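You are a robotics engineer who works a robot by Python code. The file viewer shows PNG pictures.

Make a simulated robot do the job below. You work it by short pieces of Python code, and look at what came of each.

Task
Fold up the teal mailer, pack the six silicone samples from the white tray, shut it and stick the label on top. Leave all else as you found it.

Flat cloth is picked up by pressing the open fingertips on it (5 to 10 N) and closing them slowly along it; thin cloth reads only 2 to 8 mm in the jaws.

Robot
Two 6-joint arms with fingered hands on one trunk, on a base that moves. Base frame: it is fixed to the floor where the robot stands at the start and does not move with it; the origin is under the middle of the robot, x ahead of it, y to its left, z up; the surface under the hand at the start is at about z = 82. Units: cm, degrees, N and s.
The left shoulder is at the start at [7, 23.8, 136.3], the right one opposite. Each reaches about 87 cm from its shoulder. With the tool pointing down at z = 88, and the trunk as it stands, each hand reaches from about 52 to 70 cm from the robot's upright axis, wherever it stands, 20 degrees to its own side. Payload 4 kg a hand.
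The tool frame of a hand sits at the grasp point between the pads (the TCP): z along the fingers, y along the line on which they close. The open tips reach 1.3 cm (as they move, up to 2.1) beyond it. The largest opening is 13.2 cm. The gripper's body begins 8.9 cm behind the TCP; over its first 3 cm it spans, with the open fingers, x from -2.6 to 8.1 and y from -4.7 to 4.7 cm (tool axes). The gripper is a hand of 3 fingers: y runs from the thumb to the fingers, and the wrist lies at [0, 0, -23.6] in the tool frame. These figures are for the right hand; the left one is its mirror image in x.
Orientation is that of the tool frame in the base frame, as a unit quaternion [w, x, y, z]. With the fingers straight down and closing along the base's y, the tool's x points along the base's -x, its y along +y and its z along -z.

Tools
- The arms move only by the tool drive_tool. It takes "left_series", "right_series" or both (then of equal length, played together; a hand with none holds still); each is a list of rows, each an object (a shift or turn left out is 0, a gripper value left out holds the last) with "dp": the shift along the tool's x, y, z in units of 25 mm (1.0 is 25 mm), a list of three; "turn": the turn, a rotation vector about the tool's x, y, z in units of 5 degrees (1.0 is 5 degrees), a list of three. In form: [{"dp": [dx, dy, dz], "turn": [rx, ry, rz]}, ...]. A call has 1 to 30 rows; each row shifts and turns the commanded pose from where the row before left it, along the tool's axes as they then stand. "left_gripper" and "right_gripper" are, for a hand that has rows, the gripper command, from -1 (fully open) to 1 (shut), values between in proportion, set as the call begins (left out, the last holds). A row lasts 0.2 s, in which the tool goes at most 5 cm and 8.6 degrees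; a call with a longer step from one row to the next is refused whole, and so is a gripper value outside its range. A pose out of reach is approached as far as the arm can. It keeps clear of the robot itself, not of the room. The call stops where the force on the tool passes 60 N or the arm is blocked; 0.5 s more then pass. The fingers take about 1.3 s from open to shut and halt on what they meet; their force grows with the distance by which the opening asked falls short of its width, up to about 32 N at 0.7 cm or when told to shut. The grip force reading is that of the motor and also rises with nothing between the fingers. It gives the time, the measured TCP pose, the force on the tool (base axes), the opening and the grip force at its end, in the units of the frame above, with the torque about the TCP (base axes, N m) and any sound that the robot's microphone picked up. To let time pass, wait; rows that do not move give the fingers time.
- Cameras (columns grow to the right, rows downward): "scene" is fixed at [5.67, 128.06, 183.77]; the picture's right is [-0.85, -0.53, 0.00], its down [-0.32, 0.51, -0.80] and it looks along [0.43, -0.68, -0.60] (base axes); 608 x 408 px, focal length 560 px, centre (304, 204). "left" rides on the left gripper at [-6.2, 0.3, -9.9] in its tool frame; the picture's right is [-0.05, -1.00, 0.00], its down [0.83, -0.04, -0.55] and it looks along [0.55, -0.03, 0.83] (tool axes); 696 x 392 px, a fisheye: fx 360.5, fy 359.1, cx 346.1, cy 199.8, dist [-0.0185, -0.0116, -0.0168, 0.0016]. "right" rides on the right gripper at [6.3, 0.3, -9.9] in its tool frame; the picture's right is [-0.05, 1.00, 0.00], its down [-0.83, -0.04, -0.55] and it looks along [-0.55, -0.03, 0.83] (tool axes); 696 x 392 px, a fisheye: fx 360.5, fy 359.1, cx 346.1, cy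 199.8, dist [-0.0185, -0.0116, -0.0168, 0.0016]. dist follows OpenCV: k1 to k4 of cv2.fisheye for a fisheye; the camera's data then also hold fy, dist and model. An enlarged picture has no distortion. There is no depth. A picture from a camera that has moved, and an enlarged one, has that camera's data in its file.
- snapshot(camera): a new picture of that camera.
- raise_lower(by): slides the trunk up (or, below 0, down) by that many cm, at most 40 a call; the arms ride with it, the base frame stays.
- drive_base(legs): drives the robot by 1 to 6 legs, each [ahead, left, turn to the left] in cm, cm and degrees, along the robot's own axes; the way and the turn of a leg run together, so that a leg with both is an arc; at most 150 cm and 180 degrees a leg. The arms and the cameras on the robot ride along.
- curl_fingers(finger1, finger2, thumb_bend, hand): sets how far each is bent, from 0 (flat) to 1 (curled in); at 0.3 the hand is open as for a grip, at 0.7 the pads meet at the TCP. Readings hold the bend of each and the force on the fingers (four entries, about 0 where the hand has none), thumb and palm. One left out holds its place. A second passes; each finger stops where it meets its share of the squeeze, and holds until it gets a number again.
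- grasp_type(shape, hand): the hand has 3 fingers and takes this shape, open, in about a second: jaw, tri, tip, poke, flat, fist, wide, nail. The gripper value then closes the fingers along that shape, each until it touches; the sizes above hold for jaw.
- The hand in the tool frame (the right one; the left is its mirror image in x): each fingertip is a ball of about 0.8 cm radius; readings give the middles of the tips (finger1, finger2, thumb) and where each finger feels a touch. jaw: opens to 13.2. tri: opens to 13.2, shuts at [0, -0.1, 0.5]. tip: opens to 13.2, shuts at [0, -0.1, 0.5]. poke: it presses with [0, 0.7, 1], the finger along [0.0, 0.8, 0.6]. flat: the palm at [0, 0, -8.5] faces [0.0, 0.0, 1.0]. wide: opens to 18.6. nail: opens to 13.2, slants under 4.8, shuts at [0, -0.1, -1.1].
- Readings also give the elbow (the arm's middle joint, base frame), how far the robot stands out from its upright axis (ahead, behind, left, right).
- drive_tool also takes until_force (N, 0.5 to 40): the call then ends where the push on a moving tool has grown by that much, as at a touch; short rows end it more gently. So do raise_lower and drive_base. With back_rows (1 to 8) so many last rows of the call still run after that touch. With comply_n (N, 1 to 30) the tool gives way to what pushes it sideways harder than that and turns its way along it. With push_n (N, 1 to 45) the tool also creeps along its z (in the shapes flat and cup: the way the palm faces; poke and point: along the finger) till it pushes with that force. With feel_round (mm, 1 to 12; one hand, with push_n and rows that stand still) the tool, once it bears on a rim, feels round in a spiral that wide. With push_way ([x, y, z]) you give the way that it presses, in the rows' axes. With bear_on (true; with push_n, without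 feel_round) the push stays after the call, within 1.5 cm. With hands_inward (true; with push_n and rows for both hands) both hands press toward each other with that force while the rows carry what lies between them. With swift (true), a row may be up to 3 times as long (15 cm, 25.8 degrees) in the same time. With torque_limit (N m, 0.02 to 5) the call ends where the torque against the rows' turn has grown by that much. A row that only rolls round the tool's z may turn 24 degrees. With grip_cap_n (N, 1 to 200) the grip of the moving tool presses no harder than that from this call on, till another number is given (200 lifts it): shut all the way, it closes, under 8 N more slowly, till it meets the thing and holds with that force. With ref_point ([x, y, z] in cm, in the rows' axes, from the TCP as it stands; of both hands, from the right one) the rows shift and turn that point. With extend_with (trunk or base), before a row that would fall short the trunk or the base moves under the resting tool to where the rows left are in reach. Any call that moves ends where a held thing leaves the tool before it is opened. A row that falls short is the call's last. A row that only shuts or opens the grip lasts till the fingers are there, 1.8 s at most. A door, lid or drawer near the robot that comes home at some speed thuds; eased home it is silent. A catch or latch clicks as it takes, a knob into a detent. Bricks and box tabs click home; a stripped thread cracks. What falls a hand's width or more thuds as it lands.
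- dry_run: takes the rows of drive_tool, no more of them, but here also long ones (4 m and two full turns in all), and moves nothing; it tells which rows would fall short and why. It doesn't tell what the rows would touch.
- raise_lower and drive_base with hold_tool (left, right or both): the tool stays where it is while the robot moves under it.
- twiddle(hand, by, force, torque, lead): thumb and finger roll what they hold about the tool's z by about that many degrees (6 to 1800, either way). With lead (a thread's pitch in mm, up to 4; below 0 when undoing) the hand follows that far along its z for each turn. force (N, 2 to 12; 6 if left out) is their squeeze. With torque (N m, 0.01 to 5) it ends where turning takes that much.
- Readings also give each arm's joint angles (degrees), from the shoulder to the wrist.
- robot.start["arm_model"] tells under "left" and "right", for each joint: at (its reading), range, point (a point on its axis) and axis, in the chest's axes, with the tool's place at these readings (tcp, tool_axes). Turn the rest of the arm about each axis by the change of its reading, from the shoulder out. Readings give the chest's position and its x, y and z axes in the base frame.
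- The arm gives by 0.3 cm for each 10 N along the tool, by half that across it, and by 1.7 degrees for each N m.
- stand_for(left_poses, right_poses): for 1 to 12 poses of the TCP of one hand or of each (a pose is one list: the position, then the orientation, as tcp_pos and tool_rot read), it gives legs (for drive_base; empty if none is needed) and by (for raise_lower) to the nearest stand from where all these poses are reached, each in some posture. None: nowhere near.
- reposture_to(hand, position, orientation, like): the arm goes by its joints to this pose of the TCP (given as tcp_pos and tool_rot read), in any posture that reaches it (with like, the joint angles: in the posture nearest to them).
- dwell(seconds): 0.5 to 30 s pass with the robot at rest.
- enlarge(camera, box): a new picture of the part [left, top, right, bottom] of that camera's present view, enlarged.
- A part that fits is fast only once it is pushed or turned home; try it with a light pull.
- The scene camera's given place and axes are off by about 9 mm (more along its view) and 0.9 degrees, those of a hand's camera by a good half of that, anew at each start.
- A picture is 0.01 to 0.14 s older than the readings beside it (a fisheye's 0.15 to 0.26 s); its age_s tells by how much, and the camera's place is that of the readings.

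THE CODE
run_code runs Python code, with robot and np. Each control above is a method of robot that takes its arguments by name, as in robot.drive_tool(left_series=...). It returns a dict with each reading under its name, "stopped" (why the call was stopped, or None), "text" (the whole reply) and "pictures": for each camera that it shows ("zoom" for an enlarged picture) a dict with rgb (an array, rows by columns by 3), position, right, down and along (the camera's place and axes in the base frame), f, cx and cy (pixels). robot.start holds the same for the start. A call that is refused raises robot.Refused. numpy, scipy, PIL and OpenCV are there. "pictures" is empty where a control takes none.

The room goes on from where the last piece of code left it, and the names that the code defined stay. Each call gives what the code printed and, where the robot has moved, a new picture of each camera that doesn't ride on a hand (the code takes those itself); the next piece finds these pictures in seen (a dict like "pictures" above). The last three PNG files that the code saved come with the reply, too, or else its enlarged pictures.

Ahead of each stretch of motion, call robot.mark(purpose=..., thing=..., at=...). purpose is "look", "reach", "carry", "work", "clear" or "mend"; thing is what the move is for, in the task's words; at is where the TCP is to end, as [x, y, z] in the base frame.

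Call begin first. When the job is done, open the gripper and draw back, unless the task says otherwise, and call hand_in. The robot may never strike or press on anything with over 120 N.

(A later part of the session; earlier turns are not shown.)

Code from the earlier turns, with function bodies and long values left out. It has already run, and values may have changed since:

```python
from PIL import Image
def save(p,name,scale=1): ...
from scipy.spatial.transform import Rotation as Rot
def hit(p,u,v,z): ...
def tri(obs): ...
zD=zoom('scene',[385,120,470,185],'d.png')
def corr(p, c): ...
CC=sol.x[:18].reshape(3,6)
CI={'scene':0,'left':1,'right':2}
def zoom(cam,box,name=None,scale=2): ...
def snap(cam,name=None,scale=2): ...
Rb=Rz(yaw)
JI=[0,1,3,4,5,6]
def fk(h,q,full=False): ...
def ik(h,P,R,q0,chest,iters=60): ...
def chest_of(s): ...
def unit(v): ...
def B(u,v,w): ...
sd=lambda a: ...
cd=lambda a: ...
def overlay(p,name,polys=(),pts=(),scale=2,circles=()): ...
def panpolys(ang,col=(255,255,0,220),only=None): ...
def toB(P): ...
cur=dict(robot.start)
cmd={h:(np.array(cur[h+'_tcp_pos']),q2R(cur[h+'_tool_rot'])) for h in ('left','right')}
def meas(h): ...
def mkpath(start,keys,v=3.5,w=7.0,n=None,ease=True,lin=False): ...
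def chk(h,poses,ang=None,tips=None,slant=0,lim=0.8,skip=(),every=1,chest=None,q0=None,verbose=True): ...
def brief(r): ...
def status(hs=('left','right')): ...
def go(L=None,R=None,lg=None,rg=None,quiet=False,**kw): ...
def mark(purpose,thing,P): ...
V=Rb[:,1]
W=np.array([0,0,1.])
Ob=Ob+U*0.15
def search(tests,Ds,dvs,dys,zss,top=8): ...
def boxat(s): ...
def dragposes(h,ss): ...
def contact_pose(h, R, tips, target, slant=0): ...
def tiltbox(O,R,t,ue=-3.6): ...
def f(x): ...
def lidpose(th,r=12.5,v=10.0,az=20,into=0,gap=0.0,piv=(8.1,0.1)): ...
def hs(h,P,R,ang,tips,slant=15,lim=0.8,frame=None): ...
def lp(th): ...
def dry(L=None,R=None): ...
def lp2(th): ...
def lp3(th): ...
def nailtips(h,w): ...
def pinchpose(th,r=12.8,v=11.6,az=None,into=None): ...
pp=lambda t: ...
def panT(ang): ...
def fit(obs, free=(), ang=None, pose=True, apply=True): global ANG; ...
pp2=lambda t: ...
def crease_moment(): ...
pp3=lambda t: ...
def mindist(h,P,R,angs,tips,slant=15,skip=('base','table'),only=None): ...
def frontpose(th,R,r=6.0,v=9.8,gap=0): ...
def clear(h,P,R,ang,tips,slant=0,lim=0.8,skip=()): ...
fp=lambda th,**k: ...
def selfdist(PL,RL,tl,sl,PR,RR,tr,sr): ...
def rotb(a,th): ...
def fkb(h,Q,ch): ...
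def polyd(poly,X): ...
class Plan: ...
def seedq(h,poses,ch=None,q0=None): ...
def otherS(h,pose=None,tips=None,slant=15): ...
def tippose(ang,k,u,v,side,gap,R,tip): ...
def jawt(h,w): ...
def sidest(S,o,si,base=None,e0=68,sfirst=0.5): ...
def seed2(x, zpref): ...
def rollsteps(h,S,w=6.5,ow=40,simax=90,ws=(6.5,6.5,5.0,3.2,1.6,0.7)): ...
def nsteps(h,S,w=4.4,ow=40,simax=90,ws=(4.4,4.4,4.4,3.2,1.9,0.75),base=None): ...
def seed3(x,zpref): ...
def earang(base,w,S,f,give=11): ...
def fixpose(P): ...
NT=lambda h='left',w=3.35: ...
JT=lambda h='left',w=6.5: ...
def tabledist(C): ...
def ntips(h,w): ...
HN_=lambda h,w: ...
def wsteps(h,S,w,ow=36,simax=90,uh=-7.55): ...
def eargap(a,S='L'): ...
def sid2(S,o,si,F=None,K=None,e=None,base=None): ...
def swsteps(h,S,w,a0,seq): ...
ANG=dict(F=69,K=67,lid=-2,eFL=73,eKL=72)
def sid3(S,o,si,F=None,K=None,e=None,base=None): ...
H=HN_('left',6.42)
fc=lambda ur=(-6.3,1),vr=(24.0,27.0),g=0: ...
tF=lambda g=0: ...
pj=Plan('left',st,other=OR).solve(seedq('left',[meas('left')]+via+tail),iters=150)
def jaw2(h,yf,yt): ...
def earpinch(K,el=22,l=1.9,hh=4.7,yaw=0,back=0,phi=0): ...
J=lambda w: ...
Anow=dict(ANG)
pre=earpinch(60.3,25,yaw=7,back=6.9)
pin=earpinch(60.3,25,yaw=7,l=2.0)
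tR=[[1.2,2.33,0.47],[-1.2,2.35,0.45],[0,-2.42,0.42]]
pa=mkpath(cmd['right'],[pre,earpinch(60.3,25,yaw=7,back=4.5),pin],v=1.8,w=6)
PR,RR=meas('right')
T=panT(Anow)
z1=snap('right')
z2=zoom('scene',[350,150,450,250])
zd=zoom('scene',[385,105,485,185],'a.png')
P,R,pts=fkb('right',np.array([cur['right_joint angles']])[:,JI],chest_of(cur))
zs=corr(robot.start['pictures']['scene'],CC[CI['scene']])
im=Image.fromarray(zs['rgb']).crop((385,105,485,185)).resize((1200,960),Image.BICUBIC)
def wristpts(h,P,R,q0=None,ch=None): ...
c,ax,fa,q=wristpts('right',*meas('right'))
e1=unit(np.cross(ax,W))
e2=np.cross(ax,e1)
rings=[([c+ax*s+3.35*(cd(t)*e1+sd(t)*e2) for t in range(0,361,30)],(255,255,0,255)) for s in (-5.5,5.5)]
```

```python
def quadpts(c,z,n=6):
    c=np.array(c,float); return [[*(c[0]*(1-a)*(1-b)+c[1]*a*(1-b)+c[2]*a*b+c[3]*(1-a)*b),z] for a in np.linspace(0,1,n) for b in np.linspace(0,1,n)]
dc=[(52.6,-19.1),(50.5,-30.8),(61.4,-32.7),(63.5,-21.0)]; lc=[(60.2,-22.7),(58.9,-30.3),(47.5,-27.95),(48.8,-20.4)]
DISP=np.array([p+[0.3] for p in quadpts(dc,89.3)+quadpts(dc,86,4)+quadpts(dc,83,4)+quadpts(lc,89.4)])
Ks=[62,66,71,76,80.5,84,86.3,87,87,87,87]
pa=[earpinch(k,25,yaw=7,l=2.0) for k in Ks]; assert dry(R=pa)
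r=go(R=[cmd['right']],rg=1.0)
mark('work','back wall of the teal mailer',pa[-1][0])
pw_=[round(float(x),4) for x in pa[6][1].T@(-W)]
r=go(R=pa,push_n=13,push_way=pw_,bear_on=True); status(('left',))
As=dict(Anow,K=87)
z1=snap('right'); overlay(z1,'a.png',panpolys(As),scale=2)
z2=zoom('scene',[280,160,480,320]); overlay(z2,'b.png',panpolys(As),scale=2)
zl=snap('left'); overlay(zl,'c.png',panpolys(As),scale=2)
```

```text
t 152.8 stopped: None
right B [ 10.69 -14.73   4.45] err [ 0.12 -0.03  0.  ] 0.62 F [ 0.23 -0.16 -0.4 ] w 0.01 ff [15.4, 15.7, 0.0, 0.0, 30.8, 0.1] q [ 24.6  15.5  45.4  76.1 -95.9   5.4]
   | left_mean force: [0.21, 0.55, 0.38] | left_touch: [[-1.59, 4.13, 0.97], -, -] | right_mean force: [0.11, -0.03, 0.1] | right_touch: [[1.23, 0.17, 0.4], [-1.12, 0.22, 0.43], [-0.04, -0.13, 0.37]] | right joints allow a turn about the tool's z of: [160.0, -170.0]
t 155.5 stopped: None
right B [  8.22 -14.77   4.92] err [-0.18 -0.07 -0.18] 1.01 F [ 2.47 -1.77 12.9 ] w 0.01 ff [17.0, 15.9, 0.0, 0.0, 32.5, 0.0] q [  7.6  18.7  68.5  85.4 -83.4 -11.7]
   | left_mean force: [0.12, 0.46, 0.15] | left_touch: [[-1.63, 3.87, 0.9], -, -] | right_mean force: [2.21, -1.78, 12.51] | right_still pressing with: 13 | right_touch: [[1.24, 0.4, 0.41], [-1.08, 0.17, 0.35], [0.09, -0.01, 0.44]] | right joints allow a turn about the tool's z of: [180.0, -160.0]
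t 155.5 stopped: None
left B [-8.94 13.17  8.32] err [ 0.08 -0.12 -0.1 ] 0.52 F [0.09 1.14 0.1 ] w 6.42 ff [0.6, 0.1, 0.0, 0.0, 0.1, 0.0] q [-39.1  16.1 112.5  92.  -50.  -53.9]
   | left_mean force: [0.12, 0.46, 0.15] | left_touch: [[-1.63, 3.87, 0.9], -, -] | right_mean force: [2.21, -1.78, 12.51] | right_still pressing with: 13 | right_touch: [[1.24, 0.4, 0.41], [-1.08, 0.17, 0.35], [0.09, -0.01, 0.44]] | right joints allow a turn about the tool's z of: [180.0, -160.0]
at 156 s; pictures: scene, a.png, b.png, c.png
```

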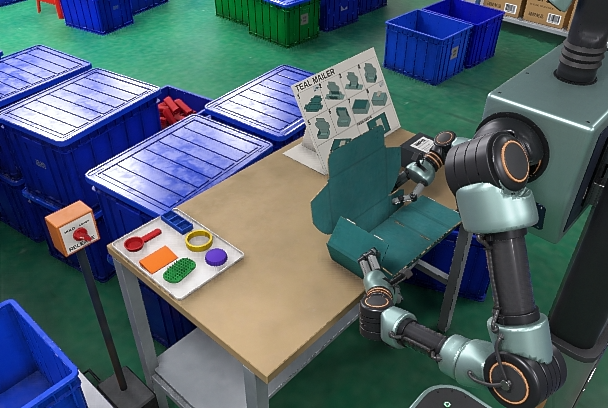

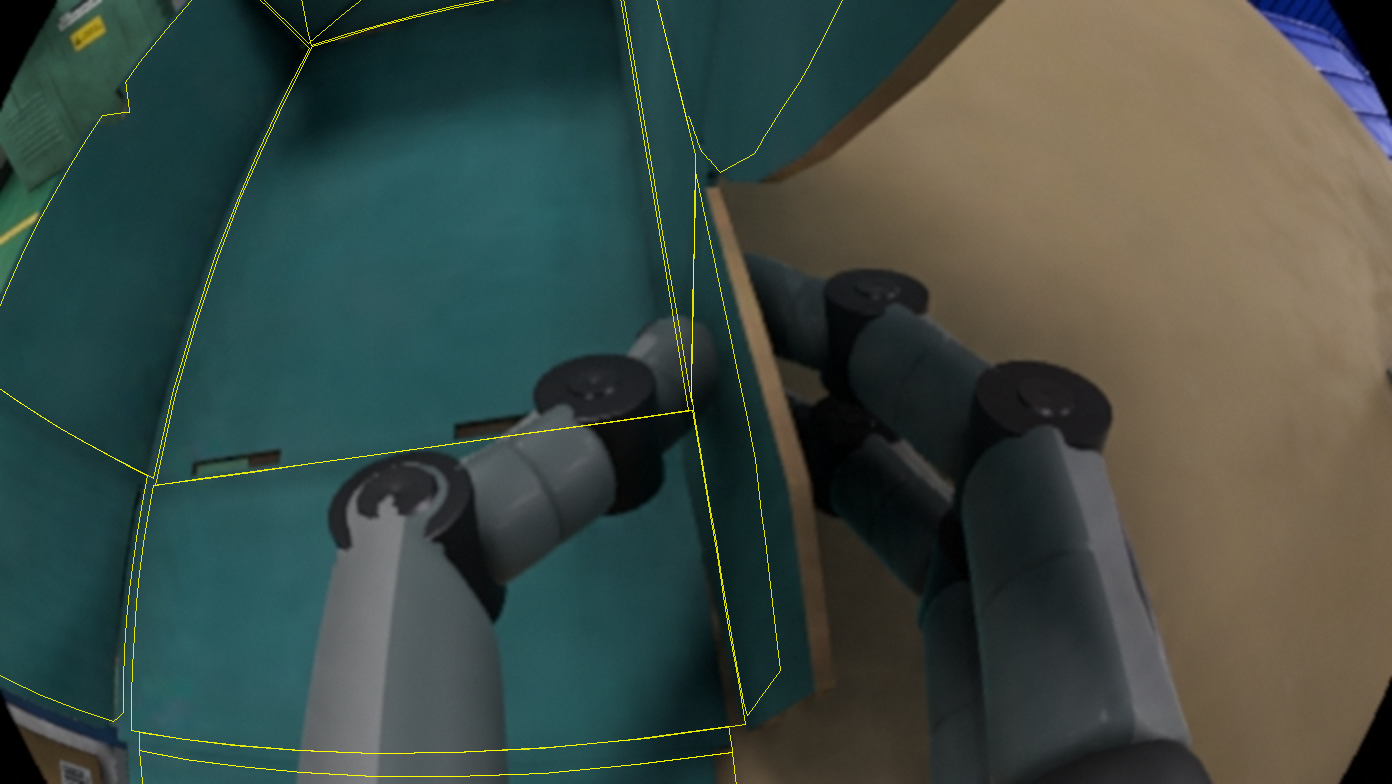

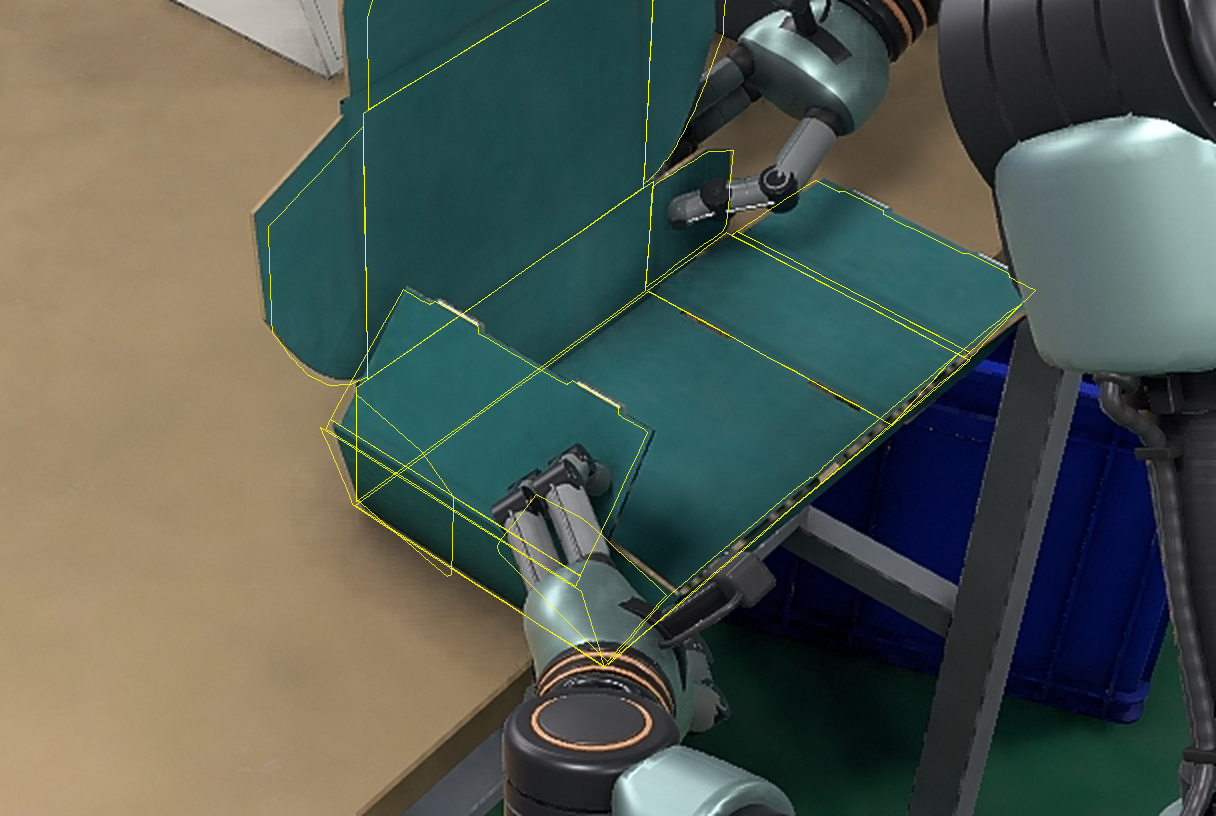

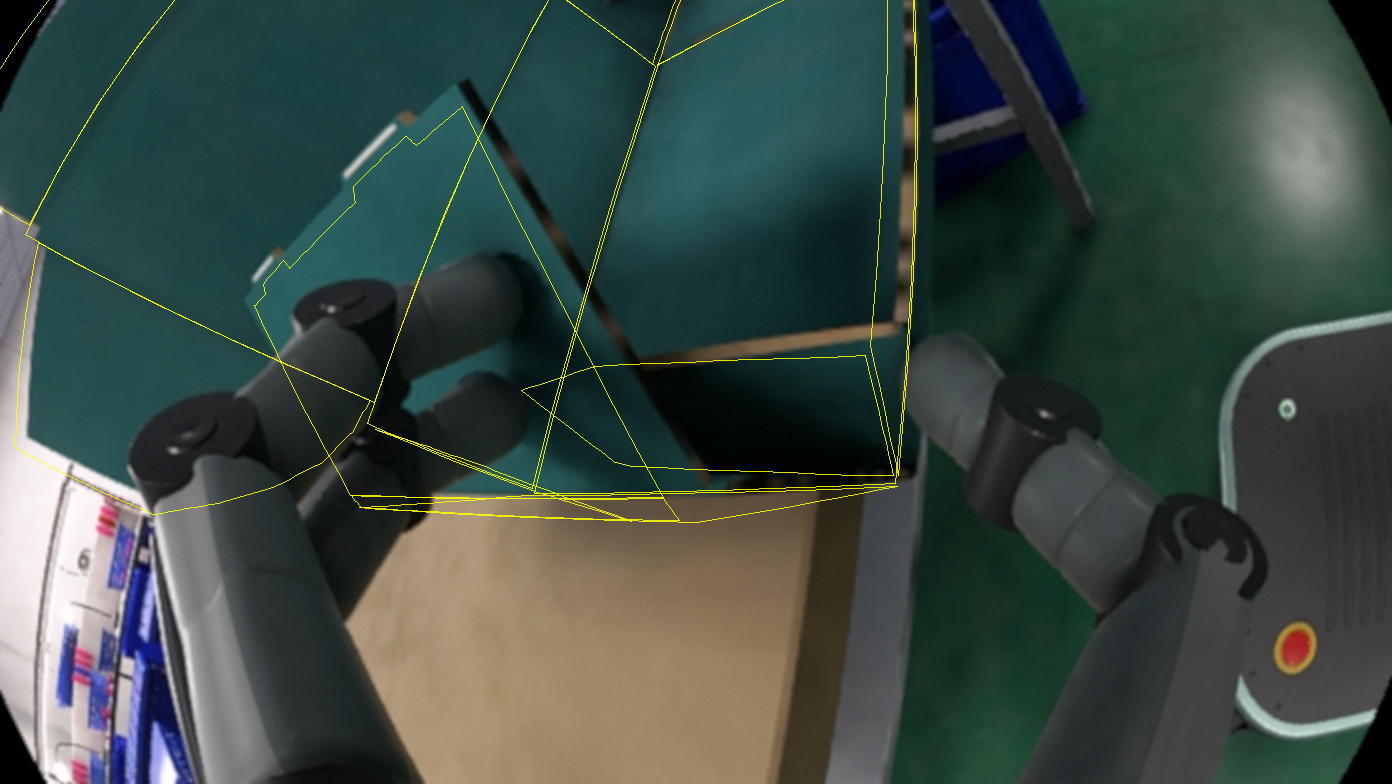

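```python
obs=[(z2,819,178,2,'iR',7.5,-28,0),(z2,730,151,2,'eKR',13.8,-19.95,0),(z2,251,215,2,'flL',28.5,18.1,0),(z2,355,504,2,'base',8.1,12.45,0),(z2,655,432,2,'iL',-7.5,28,0),(z2,679,594,2,'F',-15.5,12.25,0),(z2,1027,313,2,'eFR',-13.8,-19.95,0),(z2,343,100,2,'lid',31.5,11.4,0),
(z1,712,184,2,'K',15.65,-12.25,0),(z1,822,688,2,'eKR',13.8,-19.95,0),(z1,733,752,2,'oR',8.2,-20.05,0),(zl,902,330,2,'F',-15.5,12.25,0),(zl,464,82,2,'iL',-7.5,28,0),(zl,735,489,2,'oL',-8.2,20.05,0),(zl,912,472,2,'base',-8.1,12.45,0)]
a=fit(obs,free=('F','K','oL','sL','lid','eKR'),ang=dict(Anow,K=84)); Anow=dict(ANG)
overlay(z1,'a.png',panpolys(Anow),scale=2); overlay(zl,'c.png',panpolys(Anow),scale=2)
PL,RL=meas('left'); T=panT(Anow)
for k,t in (('iL',0),('iL',1),('F',2)): print(k,T[k][0].T@(PL+RL@np.array(cur['left_fingertips'][t])-T[k][1]))
print(Ob,np.degrees(np.arctan2(Rb[1,0],Rb[0,0])))
```

```text
dpose [-0.27 -0.28  0.  ] {'F': 65.4, 'K': 83.2, 'oL': 69.8, 'sL': 47.0, 'lid': -2.3, 'eKR': -2.4} res [0.2  0.24 0.03 0.43 0.15 0.19 0.43 0.06 0.28 0.1  0.28 0.08 0.02 0.43 0.17]
iL [-6.43 24.81 -1.16]
iL [-5.3  22.6  -1.39]
F [-14.34  12.87  -0.83]
[48.51 20.97 82.1 ] -10.761636349013298
at 156 s; pictures: a.png, c.png
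```

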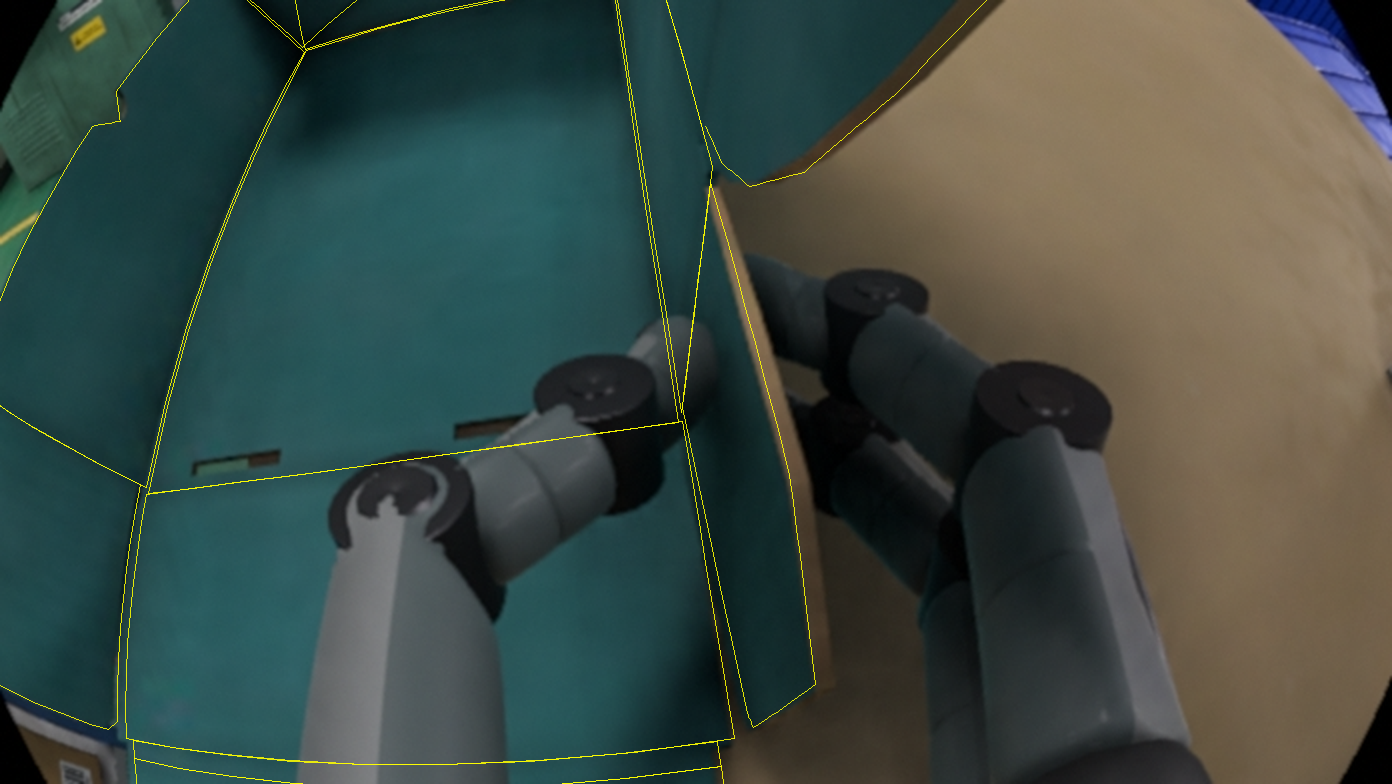

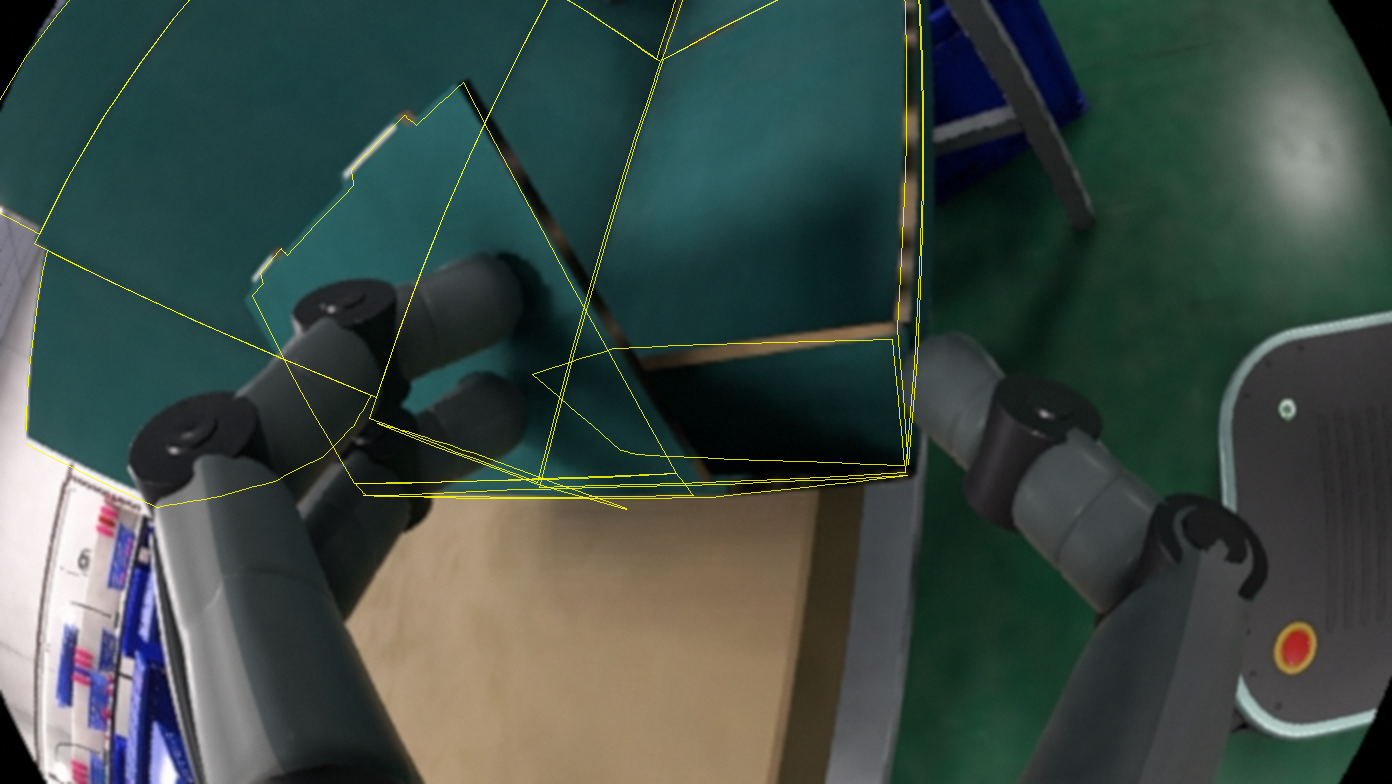

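```python
def rotabout(pose,O,ax,deg):
    Rr=Rot.from_rotvec(np.radians(deg)*unit(ax)).as_matrix(); return (O+Rr@(pose[0]-O),Rr@pose[1])
cmd['right']=meas('right')
pa=[rotabout(cmd['right'],B(8.1,0,0.2),-V,d) for d in (1.5,3.3,4.5,4.5,4.5)]; assert dry(R=pa)
r=go(R=pa,push_n=15,push_way=[round(float(x),4) for x in pa[-1][1].T@(-W)],bear_on=True)
ANG=dict(F=65.4,K=87.5,lid=-2,eFL=73,eKL=72); Anow=dict(Anow,K=87.5)
OR=otherS('right')
fc=lambda ur=(-6.4,1),vr=(24.0,27.0),g=0:('f','iL',-1,ur,vr,g)
tF=lambda g=0,vr=(9.0,11.0):('th','F',-1,(-14.5,-11.5),vr,g)
st=[dict(ang=Anow,**H,pose=fixpose(meas('left')),m=-2,lab='now')]
st+=[dict(ang=sid3('L',73,58),**H,con=[fc(),tF(0.4,(11.6,12.2))],m=0.5,lab='shift',slip=0.2),dict(ang=sid3('L',75,58),**H,con=[fc(),tF(0.15)],m=0.5,lab='shift',slip=0.1)]
st+=[dict(ang=sid3('L',o,58,F=f),**H,con=[fc(),tF()],m=0.6,lab='F%d'%f,slip=0.4) for o,f in ((76,72),(77,80),(78,87.5))]
st+=[dict(ang=sid3('L',o,si,F=88),**H,con=[fc(),tF()],m=0.6,lab='%d/%d'%(o,si),slip=0.4,allow=[('any','eFL',0.0)]) for o,si in ((84,68),(88,81),(89,95),(89,109),(89,123))]
seed=[meas('left')]+[pj.poses[i] for i in (8,8,9,10,11,12,13,14,15,16)]
pj2=Plan('left',st,other=OR).solve(seedq('left',seed),iters=120); pj2.show(lim=0.6)
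```

```text
t 156.7 stopped: None
right B [  8.13 -14.43   4.97] err [0.01 0.06 0.03] 0.1 F [ 1.43 -2.68 15.8 ] w 0.01 ff [16.9, 16.1, 0.0, 0.1, 32.5, 0.0] q [  5.4  19.2  70.5  87.  -81.3 -15.9]
   | left_mean force: [0.08, 0.64, 0.26] | left_touch: [[-1.58, 3.95, 1.04], -, -] | right_mean force: [1.67, -1.94, 14.52] | right_still pressing with: 15 | right_touch: [[1.25, 0.4, 0.44], [-1.06, 0.15, 0.37], [0.05, -0.03, 0.32]] | right joints allow a turn about the tool's z of: [180.0, -150.0]
0 now P [-8.7 13.4  8.3] z [ 0.51 -0.8  -0.33] y [0.7  0.16 0.69] q [-39.  17. 112.  93. -50. -54.] uv [] v0.0 {'F': ('thtip', 0.2), 'eFL': ('thtip', 0.2), 'iL': ('f1tip', 0.3)}
1 shift P [-9.1 12.3  8.3] z [ 0.52 -0.8  -0.31] y [0.69 0.18 0.7 ] q [-39.  14. 112.  92. -50. -56.] uv [ -6.4  24.  -14.5  11.6] v0.0 {'F': ('thtip', 0.4), 'iL': ('f1tip', -0.0)}
2 shift P [-8.9 11.7  8.4] z [ 0.53 -0.8  -0.3 ] y [0.68 0.19 0.7 ] q [-39.  12. 112.  92. -51. -57.] uv [ -6.2  24.  -14.5  11. ] v0.0 {'F': ('thtip', 0.1), 'iL': ('f2tip', -0.0)}
3 F72 P [-8.1 11.5  8.6] z [ 0.51 -0.8  -0.3 ] y [0.69 0.17 0.71] q [-37.  12. 112.  90. -52. -55.] uv [ -5.2  24.2 -14.2  10.8] v0.0 {'F': ('thtip', 0.0), 'iL': ('f2tip', 0.0)}
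4 F80 P [-7.2 11.3  8.8] z [ 0.49 -0.81 -0.32] y [0.69 0.13 0.71] q [-35.  12. 112.  87. -54. -52.] uv [ -4.3  24.3 -14.   10.8] v0.0 {'F': ('thtip', 0.0), 'iL': ('f2tip', 0.0)}
5 F87 P [-6.4 11.1  8.9] z [ 0.45 -0.82 -0.35] y [0.7  0.08 0.71] q [-33.  12. 112.  83. -57. -49.] uv [ -3.4  24.5 -14.   10.9] v0.0 {'F': ('thtip', 0.0), 'iL': ('f2tip', -0.0)}
6 84/68 P [-6.3  9.8  8.5] z [ 0.38 -0.83 -0.41] y [ 0.72 -0.01  0.69] q [-30.   9. 113.  75. -63. -45.] uv [ -2.8  24.  -13.6   9.9] v0.0 {'F': ('thtip', 0.0), 'iL': ('f2tip', 0.0)}
7 88/81 P [-6.1  8.8  7.8] z [ 0.31 -0.83 -0.47] y [ 0.75 -0.09  0.65] q [-27.   6. 112.  68. -69. -42.] uv [ -2.4  24.  -13.1   9.2] v0.0 {'F': ('thtip', 0.0), 'iL': ('f2tip', 0.0)}
8 89/95 P [-6.   8.5  7. ] z [ 0.25 -0.82 -0.51] y [ 0.78 -0.14  0.6 ] q [-24.   5. 111.  63. -74. -38.] uv [ -2.2  24.  -12.5   9.1] v0.0 {'F': ('thtip', 0.0), 'iL': ('f2tip', 0.0)}
9 89/109 P [-5.8  8.5  6.3] z [ 0.21 -0.81 -0.55] y [ 0.82 -0.16  0.55] q [-22.   4. 110.  60. -77. -35.] uv [ -1.9  24.  -12.    9.2] v0.0 {'F': ('thtip', 0.0), 'iL': ('f2tip', -0.0)}
10 89/123 P [-5.7  8.6  5.6] z [ 0.18 -0.8  -0.58] y [ 0.85 -0.17  0.5 ] q [-20.   4. 109.  58. -79. -32.] uv [ -1.7  24.  -11.6   9.4] v0.0 {'F': ('thtip', 0.0), 'iL': ('f2tip', 0.0)}
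cost 1.60 viol 0.02 path 9 cm 32 deg
at 157 s; pictures: scene
```

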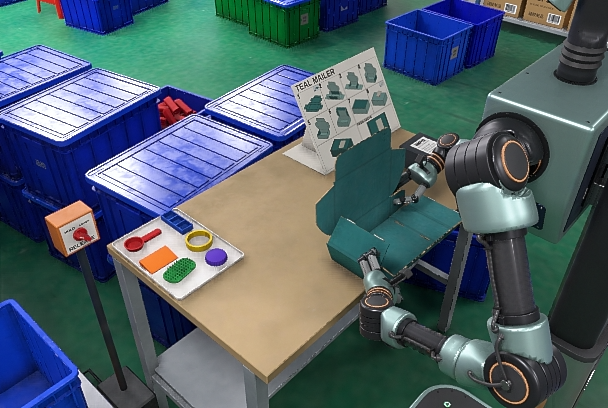

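```python
cmd['left']=meas('left')
pa=mkpath(cmd['left'],pj2.poses[1:7],v=1.0,w=6); pb=mkpath(pa[-1],pj2.poses[7:9],v=0.8,w=5); pc=mkpath(pb[-1],pj2.poses[9:],v=0.6,w=5)
print(len(pa),len(pb),len(pc)); assert dry(L=pa+pb+pc)
mark('work','front wall and left inner wall of the teal mailer',pc[-1][0])
r=go(L=pa); status(('right',))
As=sid3('L',84,68,F=88)
z1=zoom('right',[60,0,300,120],'a.png',1.4)
z2=zoom('scene',[280,160,480,320]); overlay(z2,'b.png',panpolys(As),scale=2)
zl=snap('left'); overlay(zl,'c.png',panpolys(As),scale=2)
```

```text
8 5 4
t 158.8 stopped: None
left B [-6.3   9.9   8.62] err [-0.03  0.14  0.11] 0.28 F [-0.36  1.36  0.6 ] w 6.51 ff [0.0, 1.2, 0.0, 0.0, 0.9, 0.0] q [-30.5   8.6 113.1  74.4 -62.9 -45.6]
   | left_touch: [-, [1.65, 3.97, 0.91], [0.44, -3.58, 0.35]] | right_still pressing with: 15 | right_touch: [[1.14, 0.44, 0.36], [-1.11, 0.12, 0.35], [0.0, -0.01, 0.4]] | left joints allow a turn about the tool's z of: [120.0, -210.0]
t 158.8 stopped: None
right B [  8.12 -14.44   4.95] err [-0.01 -0.01 -0.02] 0.0 F [ 1.85 -1.68 15.5 ] w 0.01 ff [17.1, 15.7, 0.0, 0.0, 32.2, 0.0] q [  5.5  19.2  70.4  87.  -81.3 -15.9]
   | left_touch: [-, [1.65, 3.97, 0.91], [0.44, -3.58, 0.35]] | right_still pressing with: 15 | right_touch: [[1.14, 0.44, 0.36], [-1.11, 0.12, 0.35], [0.0, -0.01, 0.4]] | left joints allow a turn about the tool's z of: [120.0, -210.0]
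at 159 s; pictures: scene, a.png, b.png, c.png
```

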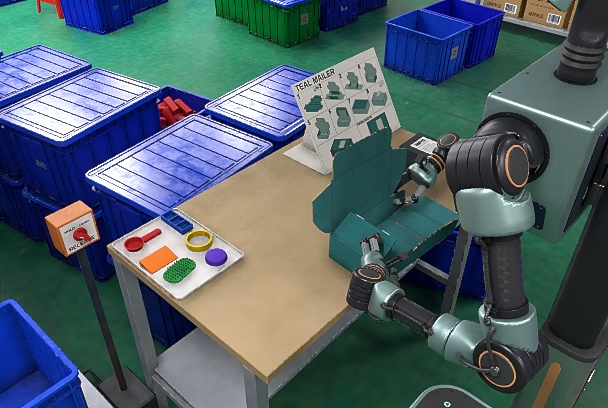

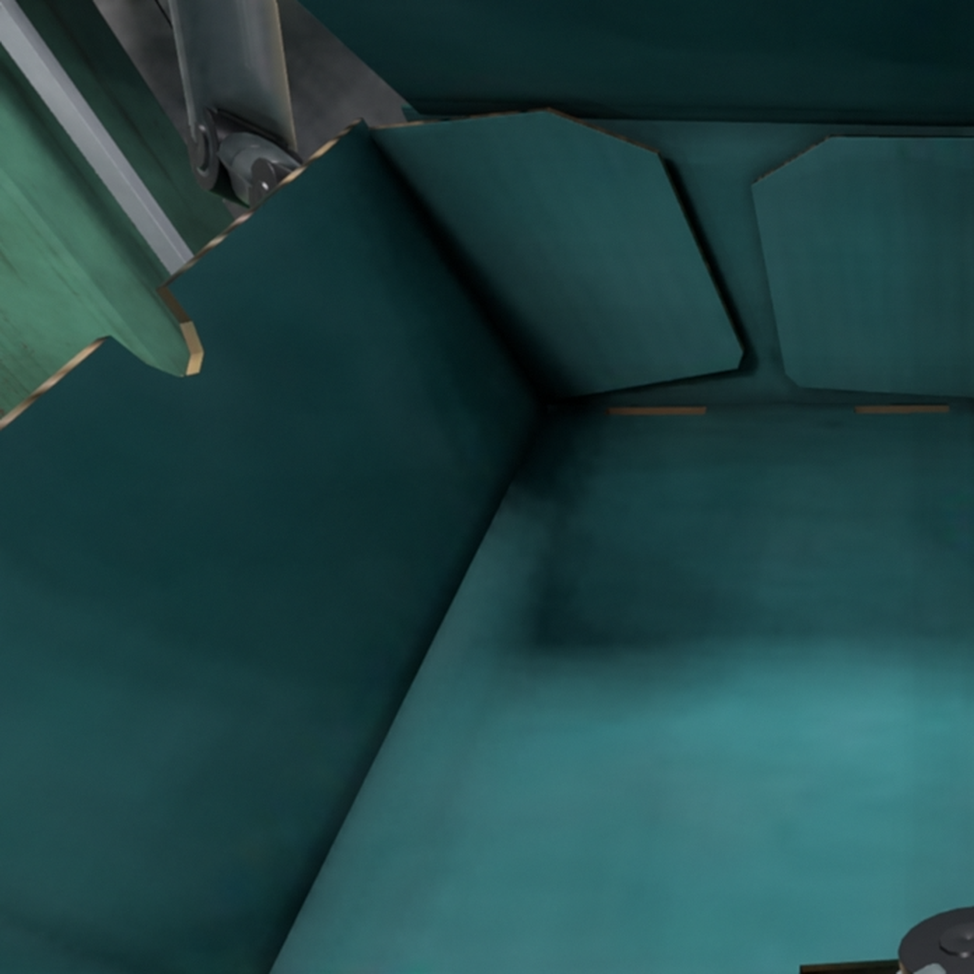

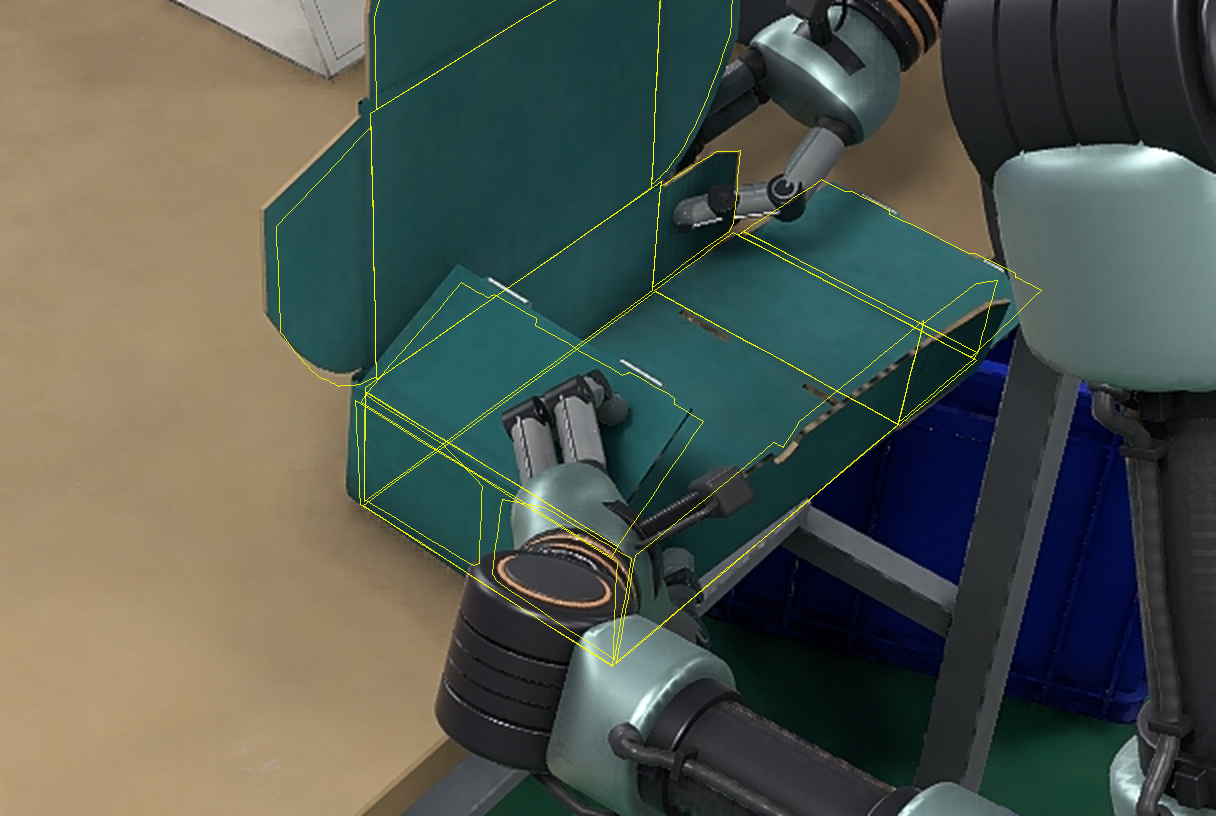

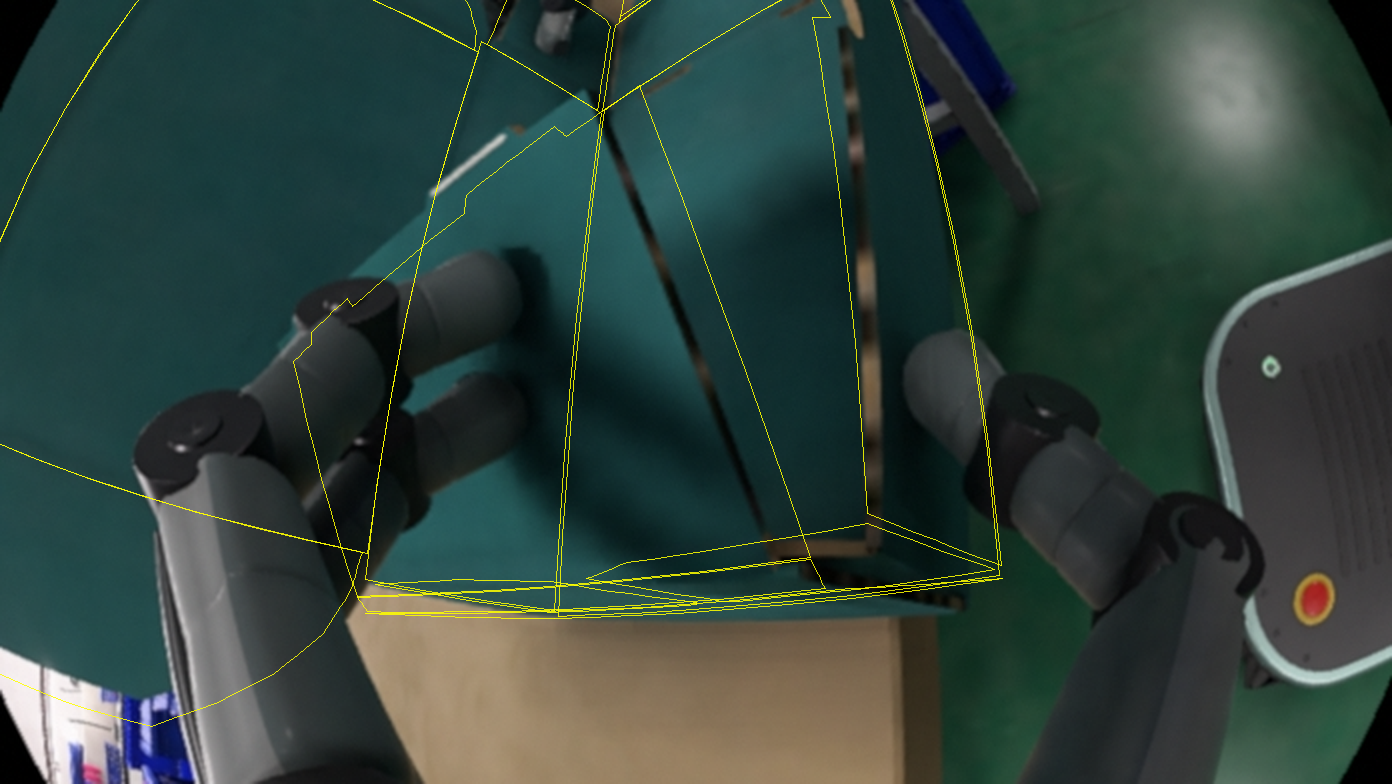

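```python
obs=[(z2,818,180,2,'iR',7.5,-28,0),(z2,737,152,2,'eKR',13.8,-19.95,0),(z2,263,210,2,'flL',28.5,18.1,0),(z2,347,494,2,'base',8.1,12.45,0),(z2,692,410,2,'iL',-7.5,28,0),(z2,458,265,2,'iL',7.5,28,0),(z2,1008,301,2,'eFR',-13.8,-19.95,0),(z2,360,100,2,'lid',31.5,11.4,0),
(z1,362,120,1.4,'F',-15.5,12.25,0),(z1,660,152,1.4,'eFL',-13.8,19.95,0),(z1,752,184,1.4,'eKL',13.8,19.95,0),(z1,405,108,1.4,'oL',-8.2,20.05,0),(z1,548,404,1.4,'base',-8.1,12.35,0.1),(z1,160,287,1.4,'F',-15.5,1.1,0),
(zl,877,548,2,'F',-15.5,12.25,0),(zl,588,90,2,'iL',-7.5,28,0),(zl,962,606,2,'base',-8.1,12.45,0),(zl,802,566,2,'oL',-8.2,20.05,0)]
a=fit(obs,free=('F','K','oL','sL','lid','eKR','eFL','eKL'),ang=dict(sid3('L',88,62,F=82),iL=13)); Anow=dict(ANG)
overlay(z1,'a.png',panpolys(Anow),scale=1.4); overlay(zl,'c.png',panpolys(Anow),scale=2)
PL,RL=meas('left'); T=panT(Anow)
for k,t in (('iL',0),('iL',1),('F',2)): print(k,T[k][0].T@(PL+RL@np.array(cur['left_fingertips'][t])-T[k][1]),toB(PL+RL@np.array(cur['left_fingertips'][t])))
print(Ob,np.degrees(np.arctan2(Rb[1,0],Rb[0,0])))
X,res=tri([(z1,405/1.4,108/1.4),(zl,802/2,566/2)]); print('outer top corner',toB(X),res)
X,res=tri([(z1,362/1.4,120/1.4),(zl,877/2,548/2)]); print('front top corner',toB(X),res)
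```

```text
dpose [ 0.65  0.31 -1.82] {'F': 79.2, 'K': 87.0, 'oL': 90.9, 'sL': 45.9, 'lid': -0.7, 'eKR': -0.8, 'eFL': 95.4, 'eKL': 90.3} res [0.4  0.12 0.35 0.13 0.18 0.04 0.43 0.28 0.18 0.08 0.09 0.04 0.25 0.06 0.1  0.07 0.07 0.25]
iL [-5.   25.42 -1.57] [-5.    8.6  12.04]
iL [-3.62 23.42 -1.23] [-3.62 10.15 10.74]
F [-13.92   9.3   -1.03] [-10.3   9.3   5.7]
[49.21 21.15 82.1 ] -12.581840097801141
outer top corner [-8.33 12.39  7.74] [np.float64(0.10597552692602086), np.float64(0.10597552692601822)]
front top corner [-9.51 12.2   7.54] [np.float64(0.09595430819113787), np.float64(0.09595430819111606)]
at 159 s; pictures: a.png, c.png
```

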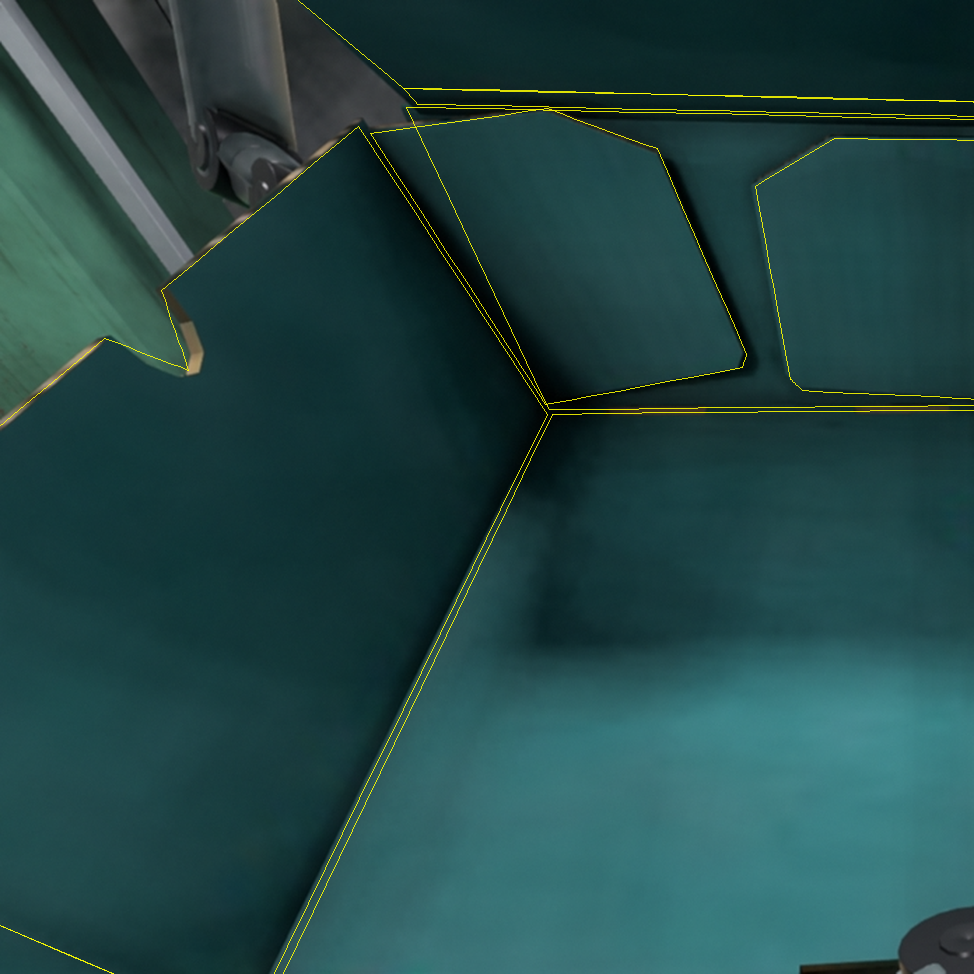

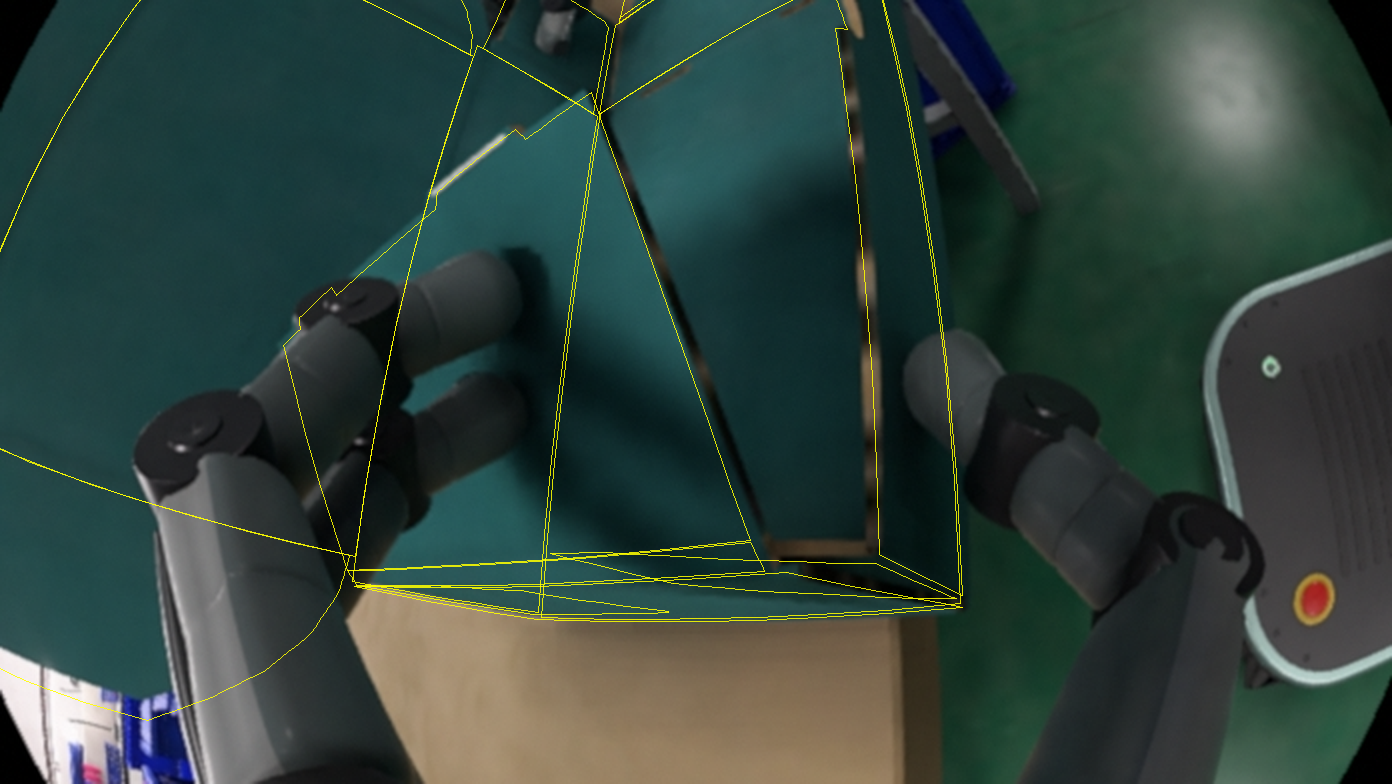

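```python
ANG=dict(F=79,K=87,lid=-1,eFL=90,eKL=90)
H2=HN_('left',5.5)
f2c=('f2','iL',-1,(-4.0,-3.7),(23.4,23.6),0.3)
tF=('th','F',-1,(-14.3,-10.3),(8.0,11.0),0.1)
st=[dict(ang=Anow,**H,pose=fixpose(meas('left')),m=-2,lab='now')]
for si,f in ((62,83),(68,86),(78,87),(90,87),(102,87),(114,87)):
    st.append(dict(ang=sid3('L',90,si,F=f,e=90),**H2,con=[f2c,tF],m=0.5,lab='%d F%d'%(si,f),slip=0.15,allow=[('any','eFL',0.0),('f1','iL',0.35)],ydir=((0.75,-0.15,0.65),1.0)))
pj3=Plan('left',st,other=OR).solve(seedq('left',[meas('left')]*2+[pj2.poses[i] for i in (6,7,8,9,10)]),iters=120); pj3.show(lim=0.6)
```

```text
0 now P [-7.3  9.4  8.6] z [ 0.41 -0.82 -0.41] y [0.72 0.01 0.69] q [-30.  10. 113.  75. -63. -45.] uv [] v0.0 {'F': ('thtip', 0.1), 'iL': ('f2tip', 0.3)}
1 62 F83 P [-7.   9.1  8.5] z [ 0.39 -0.82 -0.43] y [ 0.71 -0.03  0.7 ] q [-29.   9. 113.  72. -65. -45.] uv [ -4.1  23.4 -14.3   9.8] v0.1 {'F': ('thtip', 0.1), 'iL': ('f2tip', 0.3)}
2 68 F86 P [-6.8  8.9  8.3] z [ 0.37 -0.81 -0.45] y [ 0.7  -0.07  0.71] q [-28.   8. 113.  70. -66. -46.] uv [ -3.8  23.4 -14.    9.7] v0.0 {'F': ('thtip', 0.1), 'iL': ('f2tip', 0.3)}
3 78 F87 P [-6.7  8.6  7.7] z [ 0.37 -0.81 -0.46] y [ 0.69 -0.09  0.71] q [-27.   7. 112.  68. -67. -47.] uv [ -3.7  23.4 -13.4   9.5] v0.0 {'F': ('thtip', 0.1), 'iL': ('f2tip', 0.3)}
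4 90 F87 P [-6.7  8.3  7.1] z [ 0.36 -0.8  -0.47] y [ 0.69 -0.11  0.72] q [-27.   6. 111.  67. -67. -49.] uv [ -3.7  23.4 -12.7   9.3] v0.0 {'F': ('thtip', 0.1), 'iL': ('f2tip', 0.3)}
5 102 F87 P [-6.6  8.1  6.3] z [ 0.36 -0.8  -0.48] y [ 0.68 -0.13  0.72] q [-27.   5. 110.  66. -67. -50.] uv [ -3.7  23.4 -12.    9.2] v0.0 {'F': ('thtip', 0.1), 'iL': ('f2tip', 0.3)}
6 114 F87 P [-6.6  8.1  5.6] z [ 0.36 -0.8  -0.49] y [ 0.67 -0.14  0.73] q [-26.   4. 109.  66. -67. -52.] uv [ -3.7  23.4 -11.2   9.2] v0.0 {'F': ('thtip', 0.1), 'iL': ('f2tip', 0.3)}
cost 0.26 viol 0.15 path 4 cm 9 deg
at 159 s; pictures: none, as the robot has not moved
```

```python
cmd['left']=meas('left')
pa=[pj3.poses[1],pj3.poses[2],pj3.poses[2]]+mkpath(pj3.poses[2],pj3.poses[3:5],v=0.5,w=5); pb=mkpath(pa[-1],pj3.poses[5:],v=0.5,w=5)
assert dry(L=pa+pb)
r=go(L=pa,lg=0.16); status(('right',)); print(cur['left_fingertips'])
As=sid3('L',90,90,F=87,e=90)
z1=zoom('right',[60,0,300,120]); overlay(z1,'a.png',panpolys(As),scale=1.4)
z2=zoom('scene',[280,160,480,320]); overlay(z2,'b.png',panpolys(As),scale=2)
zl=snap('left'); overlay(zl,'c.png',panpolys(As),scale=2)
```

```text
t 160.9 stopped: None
left B [-6.76  8.09  7.14] err [-0.1  -0.23  0.08] 0.42 F [-1.8   0.73  2.8 ] w 5.9 ff [0.1, 1.9, 0.1, 0.0, 1.9, 0.1] q [-27.6   4.6 111.5  66.4 -67.4 -49.1]
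   | left_touch: [-, [1.65, 3.43, 0.6], [0.46, -3.15, 0.06]] | right_still pressing with: 15 | right_touch: [[1.11, 0.33, 0.41], [-1.07, 0.2, 0.41], [-0.01, -0.09, 0.38]] | left joints allow a turn about the tool's z of: [120.0, -220.0]
t 160.9 stopped: None
right B [  7.93 -14.47   4.97] err [-0.01  0.02  0.  ] 0.0 F [ 2.24 -0.83 16.1 ] w 0.01 ff [17.3, 15.9, 0.0, 0.0, 32.6, 0.1] q [  5.5  19.1  70.5  87.  -81.3 -15.9]
   | left_touch: [-, [1.65, 3.43, 0.6], [0.46, -3.15, 0.06]] | right_still pressing with: 15 | right_touch: [[1.11, 0.33, 0.41], [-1.07, 0.2, 0.41], [-0.01, -0.09, 0.38]] | left joints allow a turn about the tool's z of: [120.0, -220.0]
[[-1.18, 3.38, -0.31], [1.24, 3.6, -0.28], [-0.04, -3.45, -0.41]]
at 161 s; pictures: scene, a.png, b.png, c.png
```

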